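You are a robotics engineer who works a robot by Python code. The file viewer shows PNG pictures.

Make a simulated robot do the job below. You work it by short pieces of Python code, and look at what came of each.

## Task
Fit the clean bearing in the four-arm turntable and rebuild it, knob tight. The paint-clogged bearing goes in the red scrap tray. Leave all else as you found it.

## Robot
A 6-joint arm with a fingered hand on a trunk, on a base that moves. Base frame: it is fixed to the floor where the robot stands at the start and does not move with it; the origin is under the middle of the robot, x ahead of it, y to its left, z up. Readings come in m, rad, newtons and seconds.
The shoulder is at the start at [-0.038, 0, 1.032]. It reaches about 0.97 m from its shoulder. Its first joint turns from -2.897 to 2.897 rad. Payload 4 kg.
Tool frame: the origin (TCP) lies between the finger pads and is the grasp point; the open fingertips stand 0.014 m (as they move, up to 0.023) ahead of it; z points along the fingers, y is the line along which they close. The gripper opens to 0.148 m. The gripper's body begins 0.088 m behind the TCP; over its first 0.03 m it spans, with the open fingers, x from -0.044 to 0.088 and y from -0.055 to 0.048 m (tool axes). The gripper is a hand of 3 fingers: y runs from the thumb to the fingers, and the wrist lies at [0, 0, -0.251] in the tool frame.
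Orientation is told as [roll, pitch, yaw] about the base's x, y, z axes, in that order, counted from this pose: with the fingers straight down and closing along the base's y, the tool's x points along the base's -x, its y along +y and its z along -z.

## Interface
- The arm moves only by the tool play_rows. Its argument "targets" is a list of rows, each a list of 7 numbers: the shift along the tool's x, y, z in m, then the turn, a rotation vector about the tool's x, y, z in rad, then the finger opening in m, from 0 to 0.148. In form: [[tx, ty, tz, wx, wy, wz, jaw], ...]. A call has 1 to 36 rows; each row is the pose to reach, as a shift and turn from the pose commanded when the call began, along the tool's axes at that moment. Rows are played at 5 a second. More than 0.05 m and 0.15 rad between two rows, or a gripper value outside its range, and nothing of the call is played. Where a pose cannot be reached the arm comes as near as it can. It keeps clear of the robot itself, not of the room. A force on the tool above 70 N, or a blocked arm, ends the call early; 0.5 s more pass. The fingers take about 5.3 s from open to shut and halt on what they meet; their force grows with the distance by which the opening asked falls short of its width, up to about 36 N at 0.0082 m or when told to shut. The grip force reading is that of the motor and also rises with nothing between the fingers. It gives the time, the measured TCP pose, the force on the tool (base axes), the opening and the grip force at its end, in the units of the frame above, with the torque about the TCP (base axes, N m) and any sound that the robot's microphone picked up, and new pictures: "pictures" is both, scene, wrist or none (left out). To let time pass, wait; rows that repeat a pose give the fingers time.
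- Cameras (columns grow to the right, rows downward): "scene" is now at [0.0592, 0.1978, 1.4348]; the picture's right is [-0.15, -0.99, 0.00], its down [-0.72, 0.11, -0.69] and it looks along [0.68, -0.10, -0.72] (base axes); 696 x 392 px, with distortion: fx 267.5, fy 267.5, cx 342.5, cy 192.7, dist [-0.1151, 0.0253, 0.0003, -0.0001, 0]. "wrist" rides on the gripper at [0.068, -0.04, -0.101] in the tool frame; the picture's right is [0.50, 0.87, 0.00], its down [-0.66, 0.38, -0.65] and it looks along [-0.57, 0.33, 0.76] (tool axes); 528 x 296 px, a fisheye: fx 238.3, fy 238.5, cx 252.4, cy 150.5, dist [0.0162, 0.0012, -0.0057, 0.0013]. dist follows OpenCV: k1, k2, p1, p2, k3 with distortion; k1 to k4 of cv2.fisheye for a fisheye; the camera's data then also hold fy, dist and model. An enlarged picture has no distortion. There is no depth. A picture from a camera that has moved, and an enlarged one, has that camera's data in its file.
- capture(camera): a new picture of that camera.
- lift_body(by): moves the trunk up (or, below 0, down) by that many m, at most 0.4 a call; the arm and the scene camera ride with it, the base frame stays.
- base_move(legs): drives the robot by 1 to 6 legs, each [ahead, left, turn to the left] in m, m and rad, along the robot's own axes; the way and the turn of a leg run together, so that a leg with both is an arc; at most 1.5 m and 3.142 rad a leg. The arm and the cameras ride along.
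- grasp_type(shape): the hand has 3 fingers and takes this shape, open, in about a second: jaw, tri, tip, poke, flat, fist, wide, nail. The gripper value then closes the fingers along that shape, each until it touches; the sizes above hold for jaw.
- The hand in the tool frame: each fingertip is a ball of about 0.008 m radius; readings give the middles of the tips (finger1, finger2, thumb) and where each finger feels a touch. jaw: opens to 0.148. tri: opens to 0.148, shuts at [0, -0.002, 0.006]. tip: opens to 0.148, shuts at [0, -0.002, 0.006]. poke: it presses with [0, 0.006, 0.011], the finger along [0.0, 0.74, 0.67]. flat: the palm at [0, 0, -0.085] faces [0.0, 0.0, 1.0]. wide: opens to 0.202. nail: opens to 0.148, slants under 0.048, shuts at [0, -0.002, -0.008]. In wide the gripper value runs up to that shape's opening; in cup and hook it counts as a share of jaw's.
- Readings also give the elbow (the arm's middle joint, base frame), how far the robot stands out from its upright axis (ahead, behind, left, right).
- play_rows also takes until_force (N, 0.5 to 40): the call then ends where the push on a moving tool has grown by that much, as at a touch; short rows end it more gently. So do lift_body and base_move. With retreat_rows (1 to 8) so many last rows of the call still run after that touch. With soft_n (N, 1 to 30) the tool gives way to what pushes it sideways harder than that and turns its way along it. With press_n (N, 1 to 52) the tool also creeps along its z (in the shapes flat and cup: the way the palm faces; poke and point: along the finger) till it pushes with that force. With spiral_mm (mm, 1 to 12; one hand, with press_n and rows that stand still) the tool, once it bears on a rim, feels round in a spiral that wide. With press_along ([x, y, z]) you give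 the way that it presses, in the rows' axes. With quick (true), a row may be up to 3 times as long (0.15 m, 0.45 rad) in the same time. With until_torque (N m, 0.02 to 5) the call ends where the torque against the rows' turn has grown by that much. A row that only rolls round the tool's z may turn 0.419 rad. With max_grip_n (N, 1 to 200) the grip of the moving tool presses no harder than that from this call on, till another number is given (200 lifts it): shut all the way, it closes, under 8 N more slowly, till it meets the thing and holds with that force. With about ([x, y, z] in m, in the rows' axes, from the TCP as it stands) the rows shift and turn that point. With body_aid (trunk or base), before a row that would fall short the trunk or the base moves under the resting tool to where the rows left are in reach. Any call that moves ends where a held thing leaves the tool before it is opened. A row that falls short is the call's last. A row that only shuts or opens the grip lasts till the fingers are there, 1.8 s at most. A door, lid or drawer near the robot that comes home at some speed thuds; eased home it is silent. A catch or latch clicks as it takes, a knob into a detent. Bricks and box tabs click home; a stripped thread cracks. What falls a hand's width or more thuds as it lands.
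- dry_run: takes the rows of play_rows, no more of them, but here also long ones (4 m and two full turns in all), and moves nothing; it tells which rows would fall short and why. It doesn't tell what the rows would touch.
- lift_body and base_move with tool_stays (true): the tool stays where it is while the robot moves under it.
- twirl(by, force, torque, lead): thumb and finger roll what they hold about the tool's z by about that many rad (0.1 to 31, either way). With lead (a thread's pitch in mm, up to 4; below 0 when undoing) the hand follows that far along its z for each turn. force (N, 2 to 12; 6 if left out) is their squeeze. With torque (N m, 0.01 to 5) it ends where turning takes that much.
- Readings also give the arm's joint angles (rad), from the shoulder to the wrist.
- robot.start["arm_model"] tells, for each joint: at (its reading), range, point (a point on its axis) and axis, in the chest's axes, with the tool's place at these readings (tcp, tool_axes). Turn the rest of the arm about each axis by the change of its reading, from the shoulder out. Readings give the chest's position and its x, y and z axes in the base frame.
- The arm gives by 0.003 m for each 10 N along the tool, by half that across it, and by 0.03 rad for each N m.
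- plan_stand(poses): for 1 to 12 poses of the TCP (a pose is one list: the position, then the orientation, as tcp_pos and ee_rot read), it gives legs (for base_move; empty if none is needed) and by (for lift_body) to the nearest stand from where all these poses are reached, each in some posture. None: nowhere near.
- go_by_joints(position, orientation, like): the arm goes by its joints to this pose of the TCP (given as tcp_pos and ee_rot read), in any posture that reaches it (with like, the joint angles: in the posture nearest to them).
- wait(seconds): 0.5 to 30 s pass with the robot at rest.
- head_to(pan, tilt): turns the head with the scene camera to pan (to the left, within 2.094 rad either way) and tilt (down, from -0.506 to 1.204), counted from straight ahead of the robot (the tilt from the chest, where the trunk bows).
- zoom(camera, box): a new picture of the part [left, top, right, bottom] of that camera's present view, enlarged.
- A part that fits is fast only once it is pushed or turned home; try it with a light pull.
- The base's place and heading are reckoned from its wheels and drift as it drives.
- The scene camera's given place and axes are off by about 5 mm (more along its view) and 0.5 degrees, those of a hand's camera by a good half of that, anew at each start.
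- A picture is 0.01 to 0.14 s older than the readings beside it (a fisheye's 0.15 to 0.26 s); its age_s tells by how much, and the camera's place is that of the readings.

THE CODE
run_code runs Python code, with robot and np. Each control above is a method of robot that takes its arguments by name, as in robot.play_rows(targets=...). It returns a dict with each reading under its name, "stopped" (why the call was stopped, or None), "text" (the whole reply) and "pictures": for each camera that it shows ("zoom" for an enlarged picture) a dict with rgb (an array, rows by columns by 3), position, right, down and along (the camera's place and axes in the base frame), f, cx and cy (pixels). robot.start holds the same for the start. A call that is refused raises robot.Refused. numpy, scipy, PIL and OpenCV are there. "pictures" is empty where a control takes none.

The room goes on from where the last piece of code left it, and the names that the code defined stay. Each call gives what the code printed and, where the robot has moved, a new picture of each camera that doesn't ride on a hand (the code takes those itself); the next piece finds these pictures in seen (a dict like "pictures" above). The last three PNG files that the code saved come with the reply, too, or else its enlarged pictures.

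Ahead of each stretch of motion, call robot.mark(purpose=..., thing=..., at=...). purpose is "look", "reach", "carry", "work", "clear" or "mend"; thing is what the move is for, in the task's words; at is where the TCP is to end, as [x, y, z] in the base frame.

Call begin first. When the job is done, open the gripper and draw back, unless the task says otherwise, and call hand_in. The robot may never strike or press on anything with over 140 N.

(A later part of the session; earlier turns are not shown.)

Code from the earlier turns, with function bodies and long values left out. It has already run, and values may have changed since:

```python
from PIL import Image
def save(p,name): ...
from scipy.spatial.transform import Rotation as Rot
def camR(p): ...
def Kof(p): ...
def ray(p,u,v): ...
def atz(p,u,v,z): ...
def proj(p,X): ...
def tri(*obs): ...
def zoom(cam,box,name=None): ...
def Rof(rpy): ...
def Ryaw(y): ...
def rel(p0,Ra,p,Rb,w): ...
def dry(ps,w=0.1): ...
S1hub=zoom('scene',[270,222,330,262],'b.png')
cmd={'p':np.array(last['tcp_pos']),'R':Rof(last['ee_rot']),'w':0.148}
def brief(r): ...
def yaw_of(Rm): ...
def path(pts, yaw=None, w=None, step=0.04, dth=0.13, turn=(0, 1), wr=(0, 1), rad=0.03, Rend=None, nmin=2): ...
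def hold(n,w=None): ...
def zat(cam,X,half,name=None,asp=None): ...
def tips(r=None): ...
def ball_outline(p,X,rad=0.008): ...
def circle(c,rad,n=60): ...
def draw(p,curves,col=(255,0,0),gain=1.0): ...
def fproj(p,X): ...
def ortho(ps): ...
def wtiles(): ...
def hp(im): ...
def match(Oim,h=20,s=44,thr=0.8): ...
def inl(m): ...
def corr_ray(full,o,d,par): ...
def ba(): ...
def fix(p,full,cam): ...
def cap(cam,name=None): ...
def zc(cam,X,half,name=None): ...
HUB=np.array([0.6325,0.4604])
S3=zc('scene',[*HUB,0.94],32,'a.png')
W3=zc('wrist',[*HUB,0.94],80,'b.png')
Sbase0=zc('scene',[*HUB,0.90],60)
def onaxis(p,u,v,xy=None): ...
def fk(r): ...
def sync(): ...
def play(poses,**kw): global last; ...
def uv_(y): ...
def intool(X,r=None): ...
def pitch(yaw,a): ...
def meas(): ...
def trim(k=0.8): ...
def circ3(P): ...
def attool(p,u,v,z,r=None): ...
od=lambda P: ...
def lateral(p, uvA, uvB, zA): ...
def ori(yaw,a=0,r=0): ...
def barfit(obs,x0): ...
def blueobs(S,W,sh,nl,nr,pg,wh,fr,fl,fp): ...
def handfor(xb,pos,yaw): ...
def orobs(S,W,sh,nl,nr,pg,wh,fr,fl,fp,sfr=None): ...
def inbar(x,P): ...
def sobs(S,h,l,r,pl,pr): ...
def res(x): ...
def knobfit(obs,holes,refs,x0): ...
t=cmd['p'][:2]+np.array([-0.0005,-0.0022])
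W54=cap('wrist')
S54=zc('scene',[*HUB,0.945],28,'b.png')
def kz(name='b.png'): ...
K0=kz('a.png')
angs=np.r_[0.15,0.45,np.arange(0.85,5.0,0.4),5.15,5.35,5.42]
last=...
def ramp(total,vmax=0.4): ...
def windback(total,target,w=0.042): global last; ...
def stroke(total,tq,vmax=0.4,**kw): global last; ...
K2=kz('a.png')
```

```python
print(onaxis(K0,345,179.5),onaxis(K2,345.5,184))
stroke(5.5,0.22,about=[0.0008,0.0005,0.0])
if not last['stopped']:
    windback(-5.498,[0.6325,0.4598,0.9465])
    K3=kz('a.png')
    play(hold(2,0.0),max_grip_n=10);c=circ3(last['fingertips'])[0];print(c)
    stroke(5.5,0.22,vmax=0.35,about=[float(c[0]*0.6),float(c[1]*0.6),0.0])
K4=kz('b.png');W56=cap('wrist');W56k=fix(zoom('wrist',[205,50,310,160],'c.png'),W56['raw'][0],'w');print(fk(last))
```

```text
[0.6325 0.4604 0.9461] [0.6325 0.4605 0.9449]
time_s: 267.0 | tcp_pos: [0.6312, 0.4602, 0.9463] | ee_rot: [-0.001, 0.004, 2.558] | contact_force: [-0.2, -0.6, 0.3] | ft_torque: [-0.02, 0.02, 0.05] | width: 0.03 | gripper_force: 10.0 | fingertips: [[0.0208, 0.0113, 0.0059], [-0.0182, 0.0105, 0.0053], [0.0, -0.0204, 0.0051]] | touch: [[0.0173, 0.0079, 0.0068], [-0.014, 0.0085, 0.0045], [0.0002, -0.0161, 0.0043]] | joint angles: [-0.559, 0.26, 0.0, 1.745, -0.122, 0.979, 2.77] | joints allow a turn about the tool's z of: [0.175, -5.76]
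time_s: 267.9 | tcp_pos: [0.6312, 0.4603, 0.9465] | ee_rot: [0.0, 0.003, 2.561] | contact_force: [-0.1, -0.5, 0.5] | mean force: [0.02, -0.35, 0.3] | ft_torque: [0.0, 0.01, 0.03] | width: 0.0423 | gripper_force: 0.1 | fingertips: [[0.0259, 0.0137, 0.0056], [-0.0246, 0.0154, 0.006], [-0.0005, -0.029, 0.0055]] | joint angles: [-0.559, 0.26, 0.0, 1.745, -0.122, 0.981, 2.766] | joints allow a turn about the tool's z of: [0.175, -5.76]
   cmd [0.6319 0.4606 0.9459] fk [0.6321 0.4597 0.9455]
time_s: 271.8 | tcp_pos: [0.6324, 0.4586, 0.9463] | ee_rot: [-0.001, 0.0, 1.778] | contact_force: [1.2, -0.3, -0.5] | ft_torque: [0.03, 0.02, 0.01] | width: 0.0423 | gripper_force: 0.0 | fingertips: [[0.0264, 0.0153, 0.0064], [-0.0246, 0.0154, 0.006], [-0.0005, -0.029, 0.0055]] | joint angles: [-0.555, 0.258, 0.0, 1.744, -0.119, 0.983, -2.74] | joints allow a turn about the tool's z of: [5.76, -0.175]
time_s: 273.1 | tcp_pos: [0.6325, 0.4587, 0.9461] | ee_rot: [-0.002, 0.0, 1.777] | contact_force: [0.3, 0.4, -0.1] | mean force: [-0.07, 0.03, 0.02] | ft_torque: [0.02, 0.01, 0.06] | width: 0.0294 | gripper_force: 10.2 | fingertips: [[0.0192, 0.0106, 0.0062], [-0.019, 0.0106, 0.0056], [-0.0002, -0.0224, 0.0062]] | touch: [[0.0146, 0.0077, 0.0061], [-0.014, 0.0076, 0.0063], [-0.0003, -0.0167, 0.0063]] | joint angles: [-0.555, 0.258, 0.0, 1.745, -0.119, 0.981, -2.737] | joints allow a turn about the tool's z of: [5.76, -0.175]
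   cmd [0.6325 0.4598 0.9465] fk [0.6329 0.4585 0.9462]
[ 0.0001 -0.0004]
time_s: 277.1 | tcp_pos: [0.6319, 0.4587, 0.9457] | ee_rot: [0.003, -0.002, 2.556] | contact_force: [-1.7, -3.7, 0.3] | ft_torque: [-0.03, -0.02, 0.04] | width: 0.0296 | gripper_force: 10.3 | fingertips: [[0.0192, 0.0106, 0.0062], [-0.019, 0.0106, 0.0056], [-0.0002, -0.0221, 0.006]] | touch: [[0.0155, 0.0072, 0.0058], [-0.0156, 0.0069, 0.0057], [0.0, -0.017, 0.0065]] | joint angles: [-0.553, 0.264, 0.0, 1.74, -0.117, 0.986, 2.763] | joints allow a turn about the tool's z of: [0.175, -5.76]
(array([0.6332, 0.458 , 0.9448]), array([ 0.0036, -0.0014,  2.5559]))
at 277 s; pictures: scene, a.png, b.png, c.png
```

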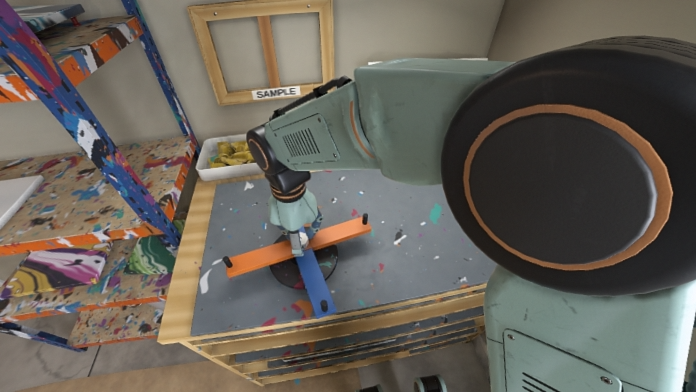

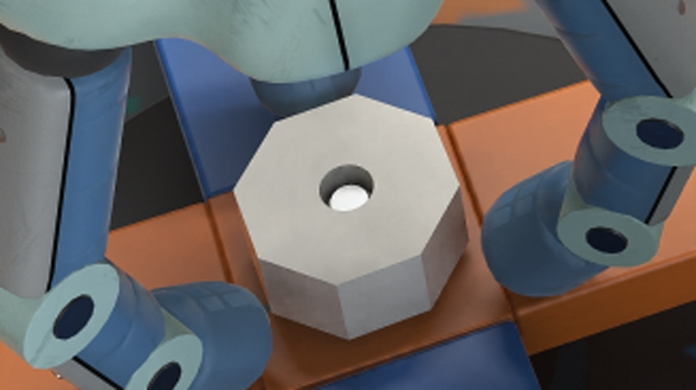

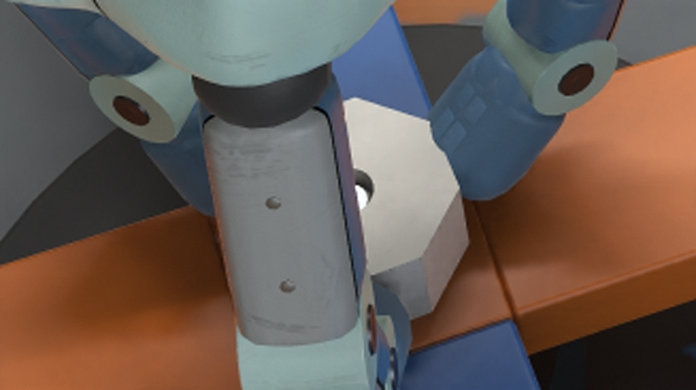

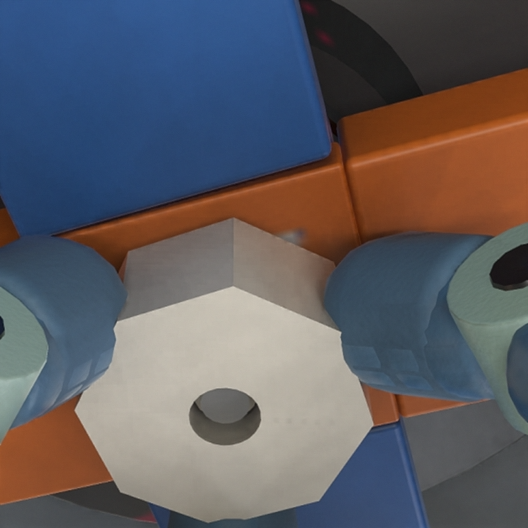

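```python
windback(-5.498,[0.6325,0.4595,0.9458])
K5=kz('a.png')
play(hold(2,0.0),max_grip_n=20);c=circ3(last['fingertips'])[0];print(c)
stroke(5.5,0.22,vmax=0.18)
K6=kz('b.png');Sb2=zc('scene',[*HUB,0.90],60,'c.png');W57=cap('wrist');W57k=fix(zoom('wrist',[205,50,310,160]),W57['raw'][0],'w');print(fk(last));R57=last
```

```text
time_s: 278.1 | tcp_pos: [0.6333, 0.4593, 0.9468] | ee_rot: [0.001, 0.0, 2.561] | contact_force: [-0.1, -0.8, -0.4] | mean force: [-1.05, -0.97, -1.07] | ft_torque: [-0.01, 0.01, -0.06] | width: 0.0417 | gripper_force: 0.0 | fingertips: [[0.0251, 0.0139, 0.0055], [-0.025, 0.0152, 0.0062], [0.0, -0.0288, 0.0063]] | joint angles: [-0.553, 0.264, 0.0, 1.737, -0.117, 0.988, 2.758] | joints allow a turn about the tool's z of: [0.175, -5.76]
   cmd [0.6325 0.4588 0.9453] fk [0.634  0.4584 0.9457]
time_s: 281.9 | tcp_pos: [0.6331, 0.4597, 0.9464] | ee_rot: [0.001, -0.002, 1.776] | contact_force: [0.5, -0.1, 0.4] | ft_torque: [-0.01, 0.0, 0.0] | width: 0.0418 | gripper_force: 0.0 | fingertips: [[0.0251, 0.0139, 0.0055], [-0.0264, 0.0142, 0.006], [0.0, -0.0288, 0.0063]] | joint angles: [-0.553, 0.264, 0.0, 1.737, -0.113, 0.986, -2.744] | joints allow a turn about the tool's z of: [5.76, -0.175]
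time_s: 283.5 | tcp_pos: [0.6342, 0.4593, 0.9451] | ee_rot: [0.001, -0.001, 1.774] | contact_force: [-1.0, -0.6, -0.1] | mean force: [-0.31, -0.27, 0.04] | ft_torque: [0.0, 0.0, 0.03] | width: 0.0291 | gripper_force: 19.9 | fingertips: [[0.0184, 0.0109, 0.006], [-0.0182, 0.0122, 0.0045], [-0.0001, -0.0214, 0.0051]] | touch: [[0.0145, 0.0074, 0.0055], [-0.0147, 0.0081, 0.0053], [0.0001, -0.016, 0.0045]] | joint angles: [-0.553, 0.265, 0.0, 1.738, -0.113, 0.984, -2.738] | joints allow a turn about the tool's z of: [5.76, -0.175]
   cmd [0.6325 0.4595 0.9458] fk [0.6339 0.4595 0.9448]
[-0.0003  0.0002]
time_s: 287.4 | tcp_pos: [0.6336, 0.4576, 0.943] | ee_rot: [-0.002, -0.001, -0.796] | contact_force: [0.2, -0.9, 0.1] | ft_torque: [0.01, 0.06, 0.09] | width: 0.0293 | gripper_force: 20.3 | fingertips: [[0.0193, 0.0094, 0.0067], [-0.0189, 0.0111, 0.0051], [-0.0001, -0.0218, 0.005]] | touch: [[0.0163, 0.0065, 0.0063], [-0.0142, 0.0084, 0.005], [0.001, -0.0172, 0.0049]] | joint angles: [-0.552, 0.267, 0.0, 1.737, -0.119, 0.984, -0.171] | joints allow a turn about the tool's z of: [3.142, -2.793] | stopped in row 17: the torque grew by the amount asked; the commanded pose is now the measured one
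(array([0.635 , 0.4584, 0.9442]), array([-0.0025, -0.0014, -0.793 ]))
at 287 s; pictures: scene, a.png, b.png, c.png
```

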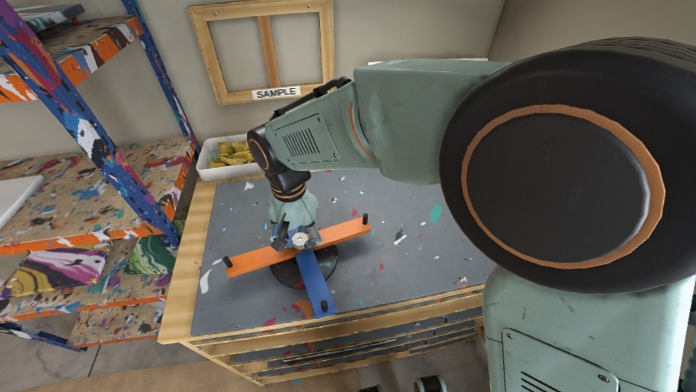

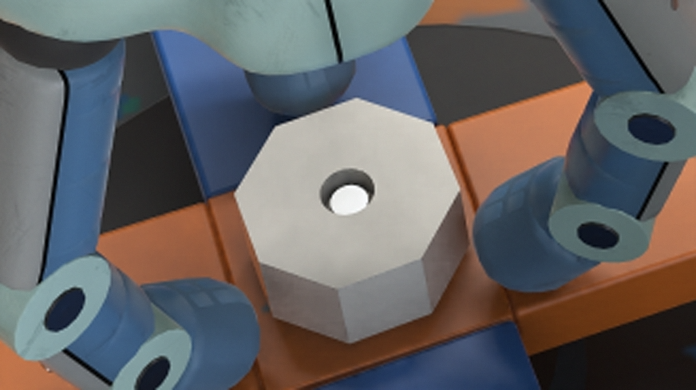

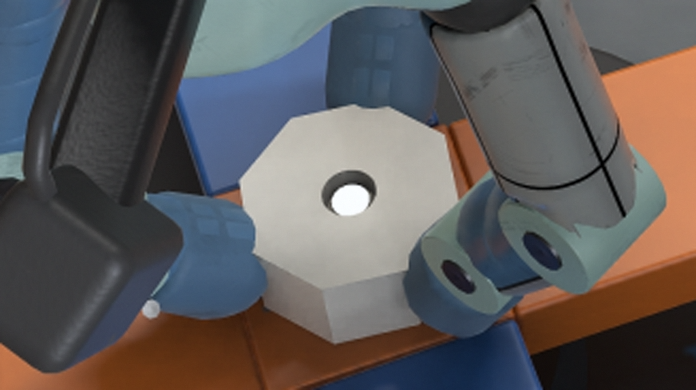

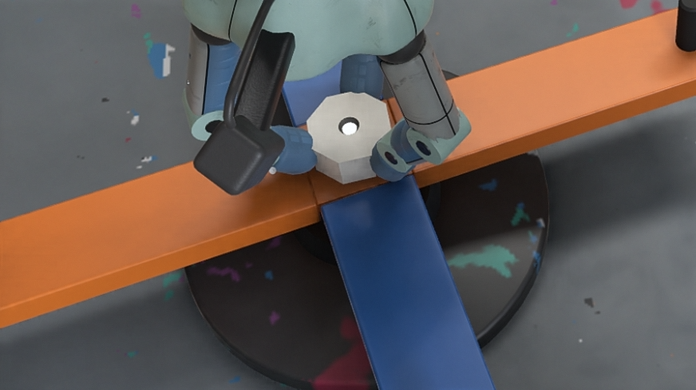

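```python
def kang(p,uvs):
    K=np.array([atz(p,*uv,0.9418)[:2] for uv in uvs])-HUB;return np.degrees(np.angle(np.exp(8j*np.arctan2(K[:,1],K[:,0])).mean())/8)%45
print(onaxis(K6,348.5,193.5),kang(K6,[(240,182),(289,118),(444,135),(326,289)]),kang(S3,[(300,137),(349,104),(290,192),(329,232),(391,233)]))
def nip(a,tq):
    global last
    n=int(np.ceil(a/0.03));A=list(np.linspace(0,a,n+1)[1:])+[a,a]
    last=robot.play_rows(targets=[[0,0,0,0,0,float(x),0.0] for x in A],until_torque=tq,max_grip_n=28);brief(last);sync()
nip(0.15,0.6)
K7=kz('b.png');Sb3=zc('scene',[*HUB,0.90],60,'c.png')
```

```text
[0.6325 0.4605 0.9421] 29.835199612446743 11.884390200523761
time_s: 288.8 | tcp_pos: [0.6345, 0.4574, 0.9452] | ee_rot: [-0.003, 0.0, -0.938] | contact_force: [2.7, -4.7, 0.6] | mean force: [1.9, -5.02, 0.21] | ft_torque: [0.03, -0.02, 0.41] | width: 0.0295 | gripper_force: 28.2 | fingertips: [[0.021, 0.0074, 0.0063], [-0.017, 0.011, 0.0049], [-0.0002, -0.0207, 0.0047]] | touch: [[0.0166, 0.0061, 0.0058], [-0.0116, 0.0094, 0.0046], [0.0018, -0.0168, 0.0049]] | joint angles: [-0.55, 0.267, 0.0, 1.737, -0.115, 0.984, -0.031] | joints allow a turn about the tool's z of: [2.967, -2.967]
at 289 s; pictures: scene, b.png, c.png
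```

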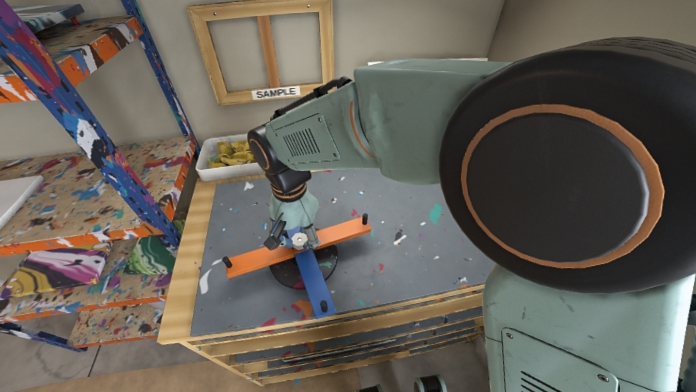

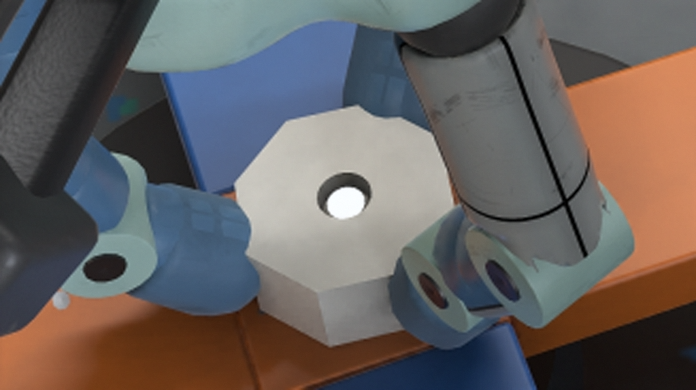

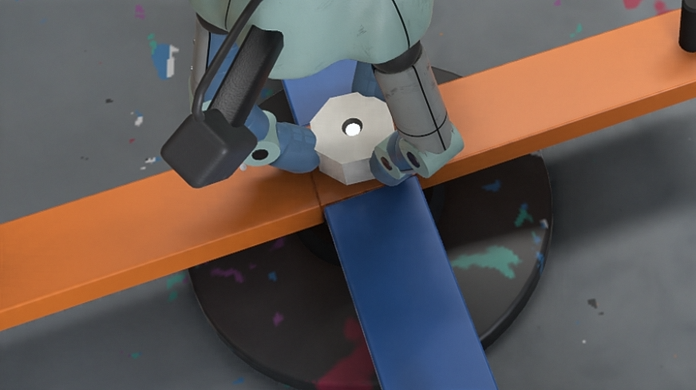

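```python
def kang2(p,c,uvs):
    K=np.array([atz(p,*uv,0.9418)[:2] for uv in uvs])-atz(p,*c,0.9418)[:2];return np.degrees(np.angle(np.exp(8j*np.arctan2(K[:,1],K[:,0])).mean())/8)%45
print(kang2(K0,(345,179.5),[(235,169),(440,120),(322,276),(407,254)]),kang2(K6,(348.5,193.5),[(240,182),(289,118),(444,135),(326,289)]),kang2(K7,(344,196),[(236,183),(287,119),(318,291)]))
d=cmd['R'].T@np.array([0.0004,-0.001,0])
A=list(np.linspace(0,0.14,8)[1:])+[0.14,0.14]
last=robot.play_rows(targets=[[float(d[0]),float(d[1]),0,0,0,float(x),0.0] for x in A],until_torque=0.2);brief(last);sync()
K8=kz('b.png');Sb4=zc('scene',[*HUB,0.90],60)
Image.fromarray(np.vstack([Sbase0['rgb'],Sb4['rgb']]).astype(np.uint8)).save('c.png')
W58=zc('wrist',[*HUB,0.94],80);Image.fromarray(np.hstack([W3['rgb'],W58['rgb']]).astype(np.uint8)).save('a.png')
```

```text
30.510845080254782 29.86180970533073 28.581764608051067
time_s: 290.7 | tcp_pos: [0.6353, 0.4554, 0.9442] | ee_rot: [-0.002, 0.004, -1.012] | contact_force: [-0.8, -2.3, 1.0] | ft_torque: [0.08, -0.03, 0.56] | width: 0.0295 | gripper_force: 28.6 | fingertips: [[0.022, 0.0083, 0.0058], [-0.0154, 0.0081, 0.0044], [0.0004, -0.0207, 0.0052]] | touch: [[0.0181, 0.0071, 0.0058], [-0.0109, 0.0073, 0.0034], [0.0011, -0.0159, 0.0047]] | joint angles: [-0.545, 0.264, 0.0, 1.744, -0.11, 0.977, 0.035] | joints allow a turn about the tool's z of: [2.967, -2.967] | stopped in row 6: the torque grew by the amount asked; the commanded pose is now the measured one
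at 291 s; pictures: scene, b.png, c.png, a.png
```

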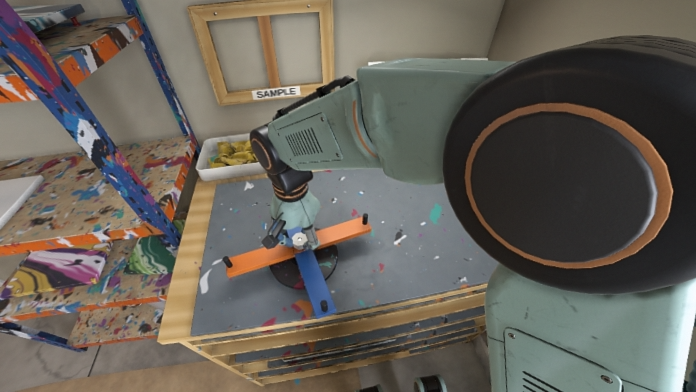

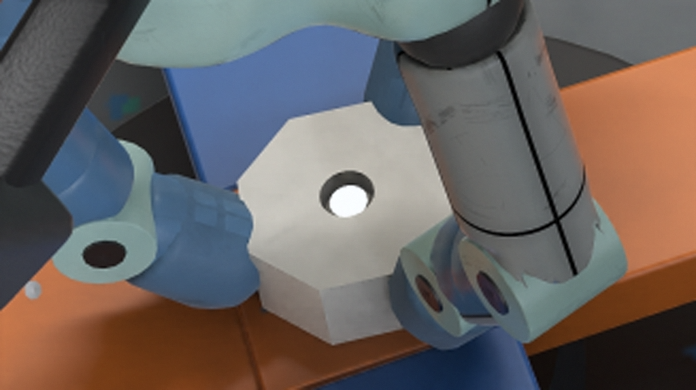

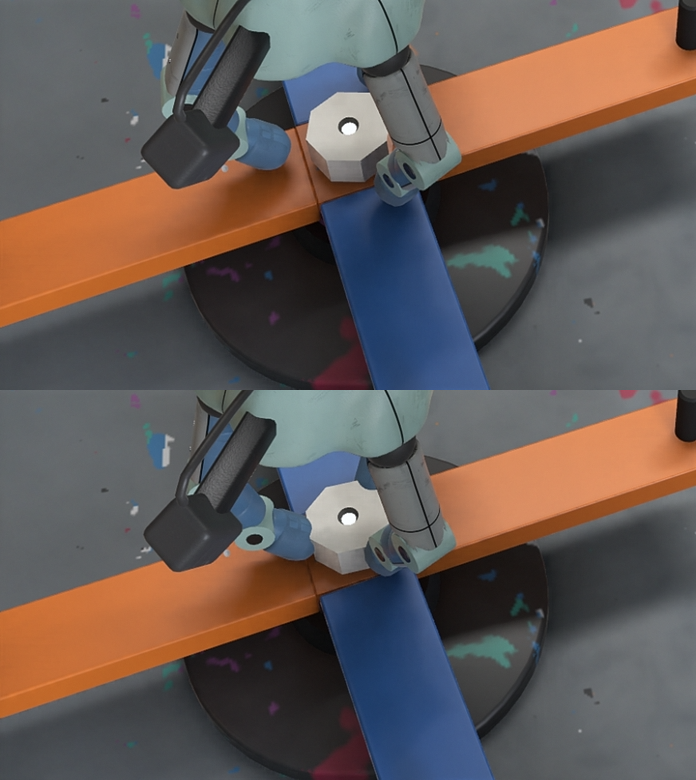

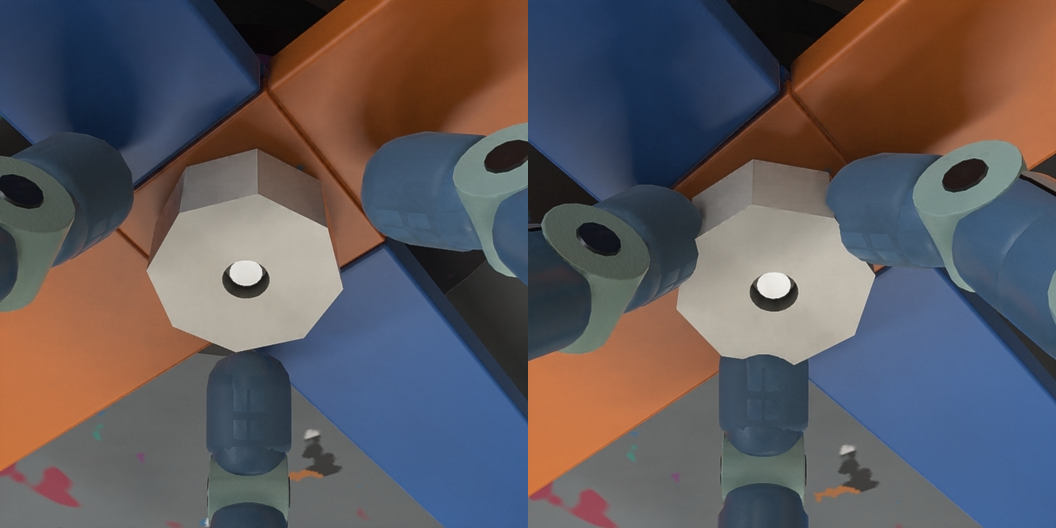

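```python
robot.mark(purpose='clear',thing='knob',at=[0.58,0.16,1.07])
play(hold(2,0.05))
p=cmd['p'].copy()
play(path([[p[0],p[1],1.05],[0.58,0.16,1.07]],w=0.08,step=0.04,wr=(0.2,0.9),rad=0.045))
SF=fix(zoom('scene',[210,180,390,325],'a.png'),seen['scene'],'s')
a=zoom('scene',[270,222,330,262]);Image.fromarray(np.vstack([S1hub['rgb'],a['rgb']]).astype(np.uint8)).save('b.png')
WF=cap('wrist');wt=zc('wrist',[0.81,-0.10,0.88],45);wh=zc('wrist',[*HUB,0.915],40)
im=np.zeros((528,1584,3),np.uint8);im[:296,:528]=WF['rgb'];im[:,528:1056]=wt['rgb'];im[:,1056:]=wh['rgb'];Image.fromarray(im).save('c.png')
```

```text
time_s: 292.6 | tcp_pos: [0.6353, 0.4556, 0.944] | ee_rot: [-0.001, 0.001, -1.028] | contact_force: [0.5, -0.2, -0.6] | mean force: [0.17, -0.99, 0.22] | ft_torque: [0.02, 0.03, -0.01] | width: 0.0492 | gripper_force: 0.0 | fingertips: [[0.029, 0.0153, 0.006], [-0.0278, 0.0167, 0.0058], [-0.0005, -0.033, 0.0062]] | joint angles: [-0.546, 0.267, 0.0, 1.742, -0.113, 0.979, 0.056] | joints allow a turn about the tool's z of: [2.967, -2.967]
   cmd [0.6351 0.4563 0.9437] fk [0.635  0.4564 0.9424]
time_s: 295.5 | tcp_pos: [0.5743, 0.1591, 1.0714] | ee_rot: [0.0, 0.004, -1.026] | contact_force: [-0.5, -0.9, -0.7] | ft_torque: [0.01, 0.02, 0.02] | width: 0.0793 | gripper_force: 0.1 | fingertips: [[0.0418, 0.0239, 0.006], [-0.0411, 0.0242, 0.0065], [-0.0003, -0.0478, 0.0068]] | joint angles: [0.176, -0.173, 0.0, 1.915, 0.037, 1.218, -0.735] | joints allow a turn about the tool's z of: [3.665, -2.269]
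   cmd [0.58 0.16 1.07] fk [0.5753 0.1599 1.0706]
at 295 s; pictures: scene, a.png, b.png, c.png
```

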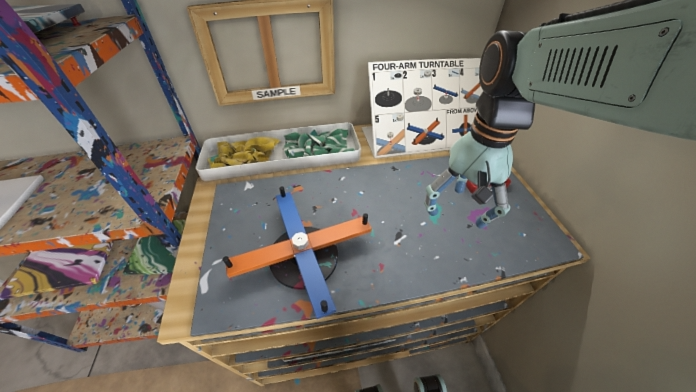

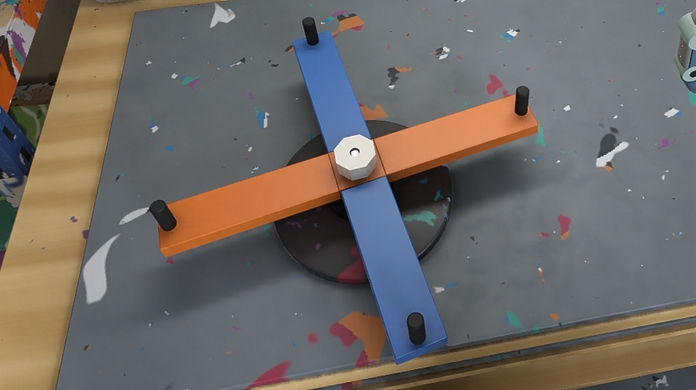

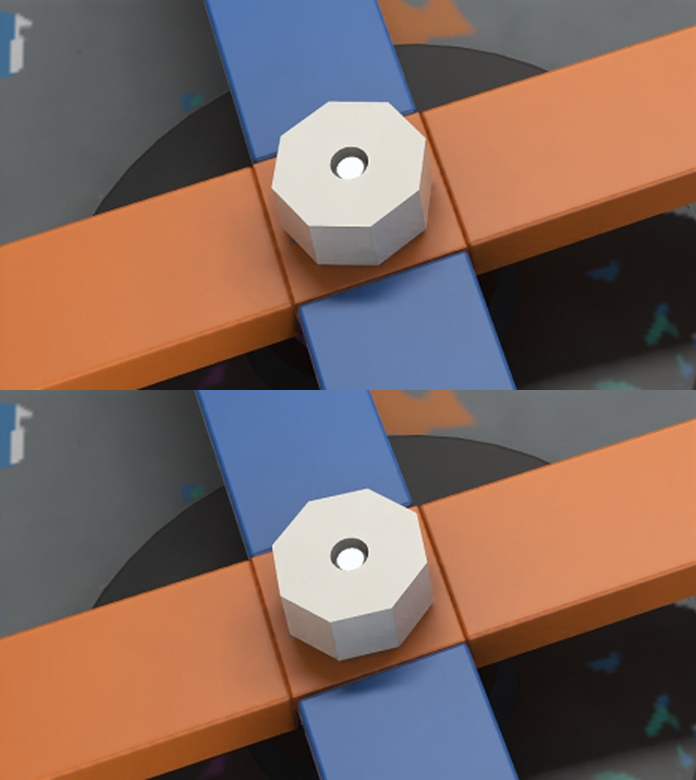

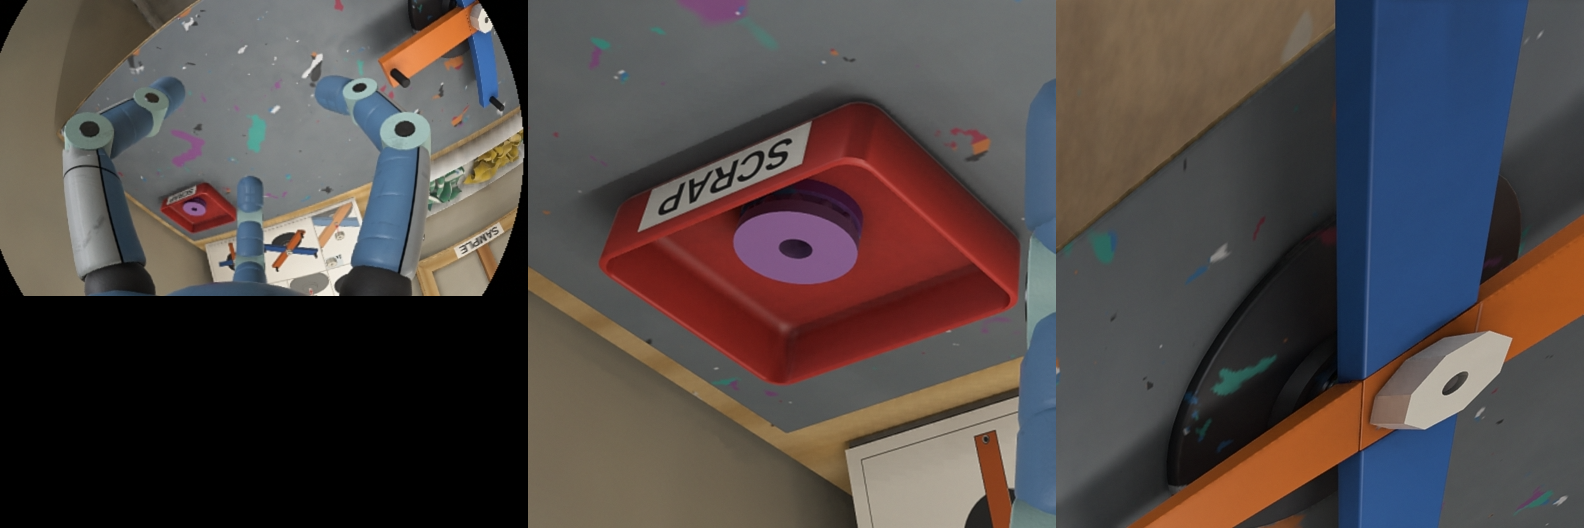

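Request:
hand_in()

```text
Handed in.
```

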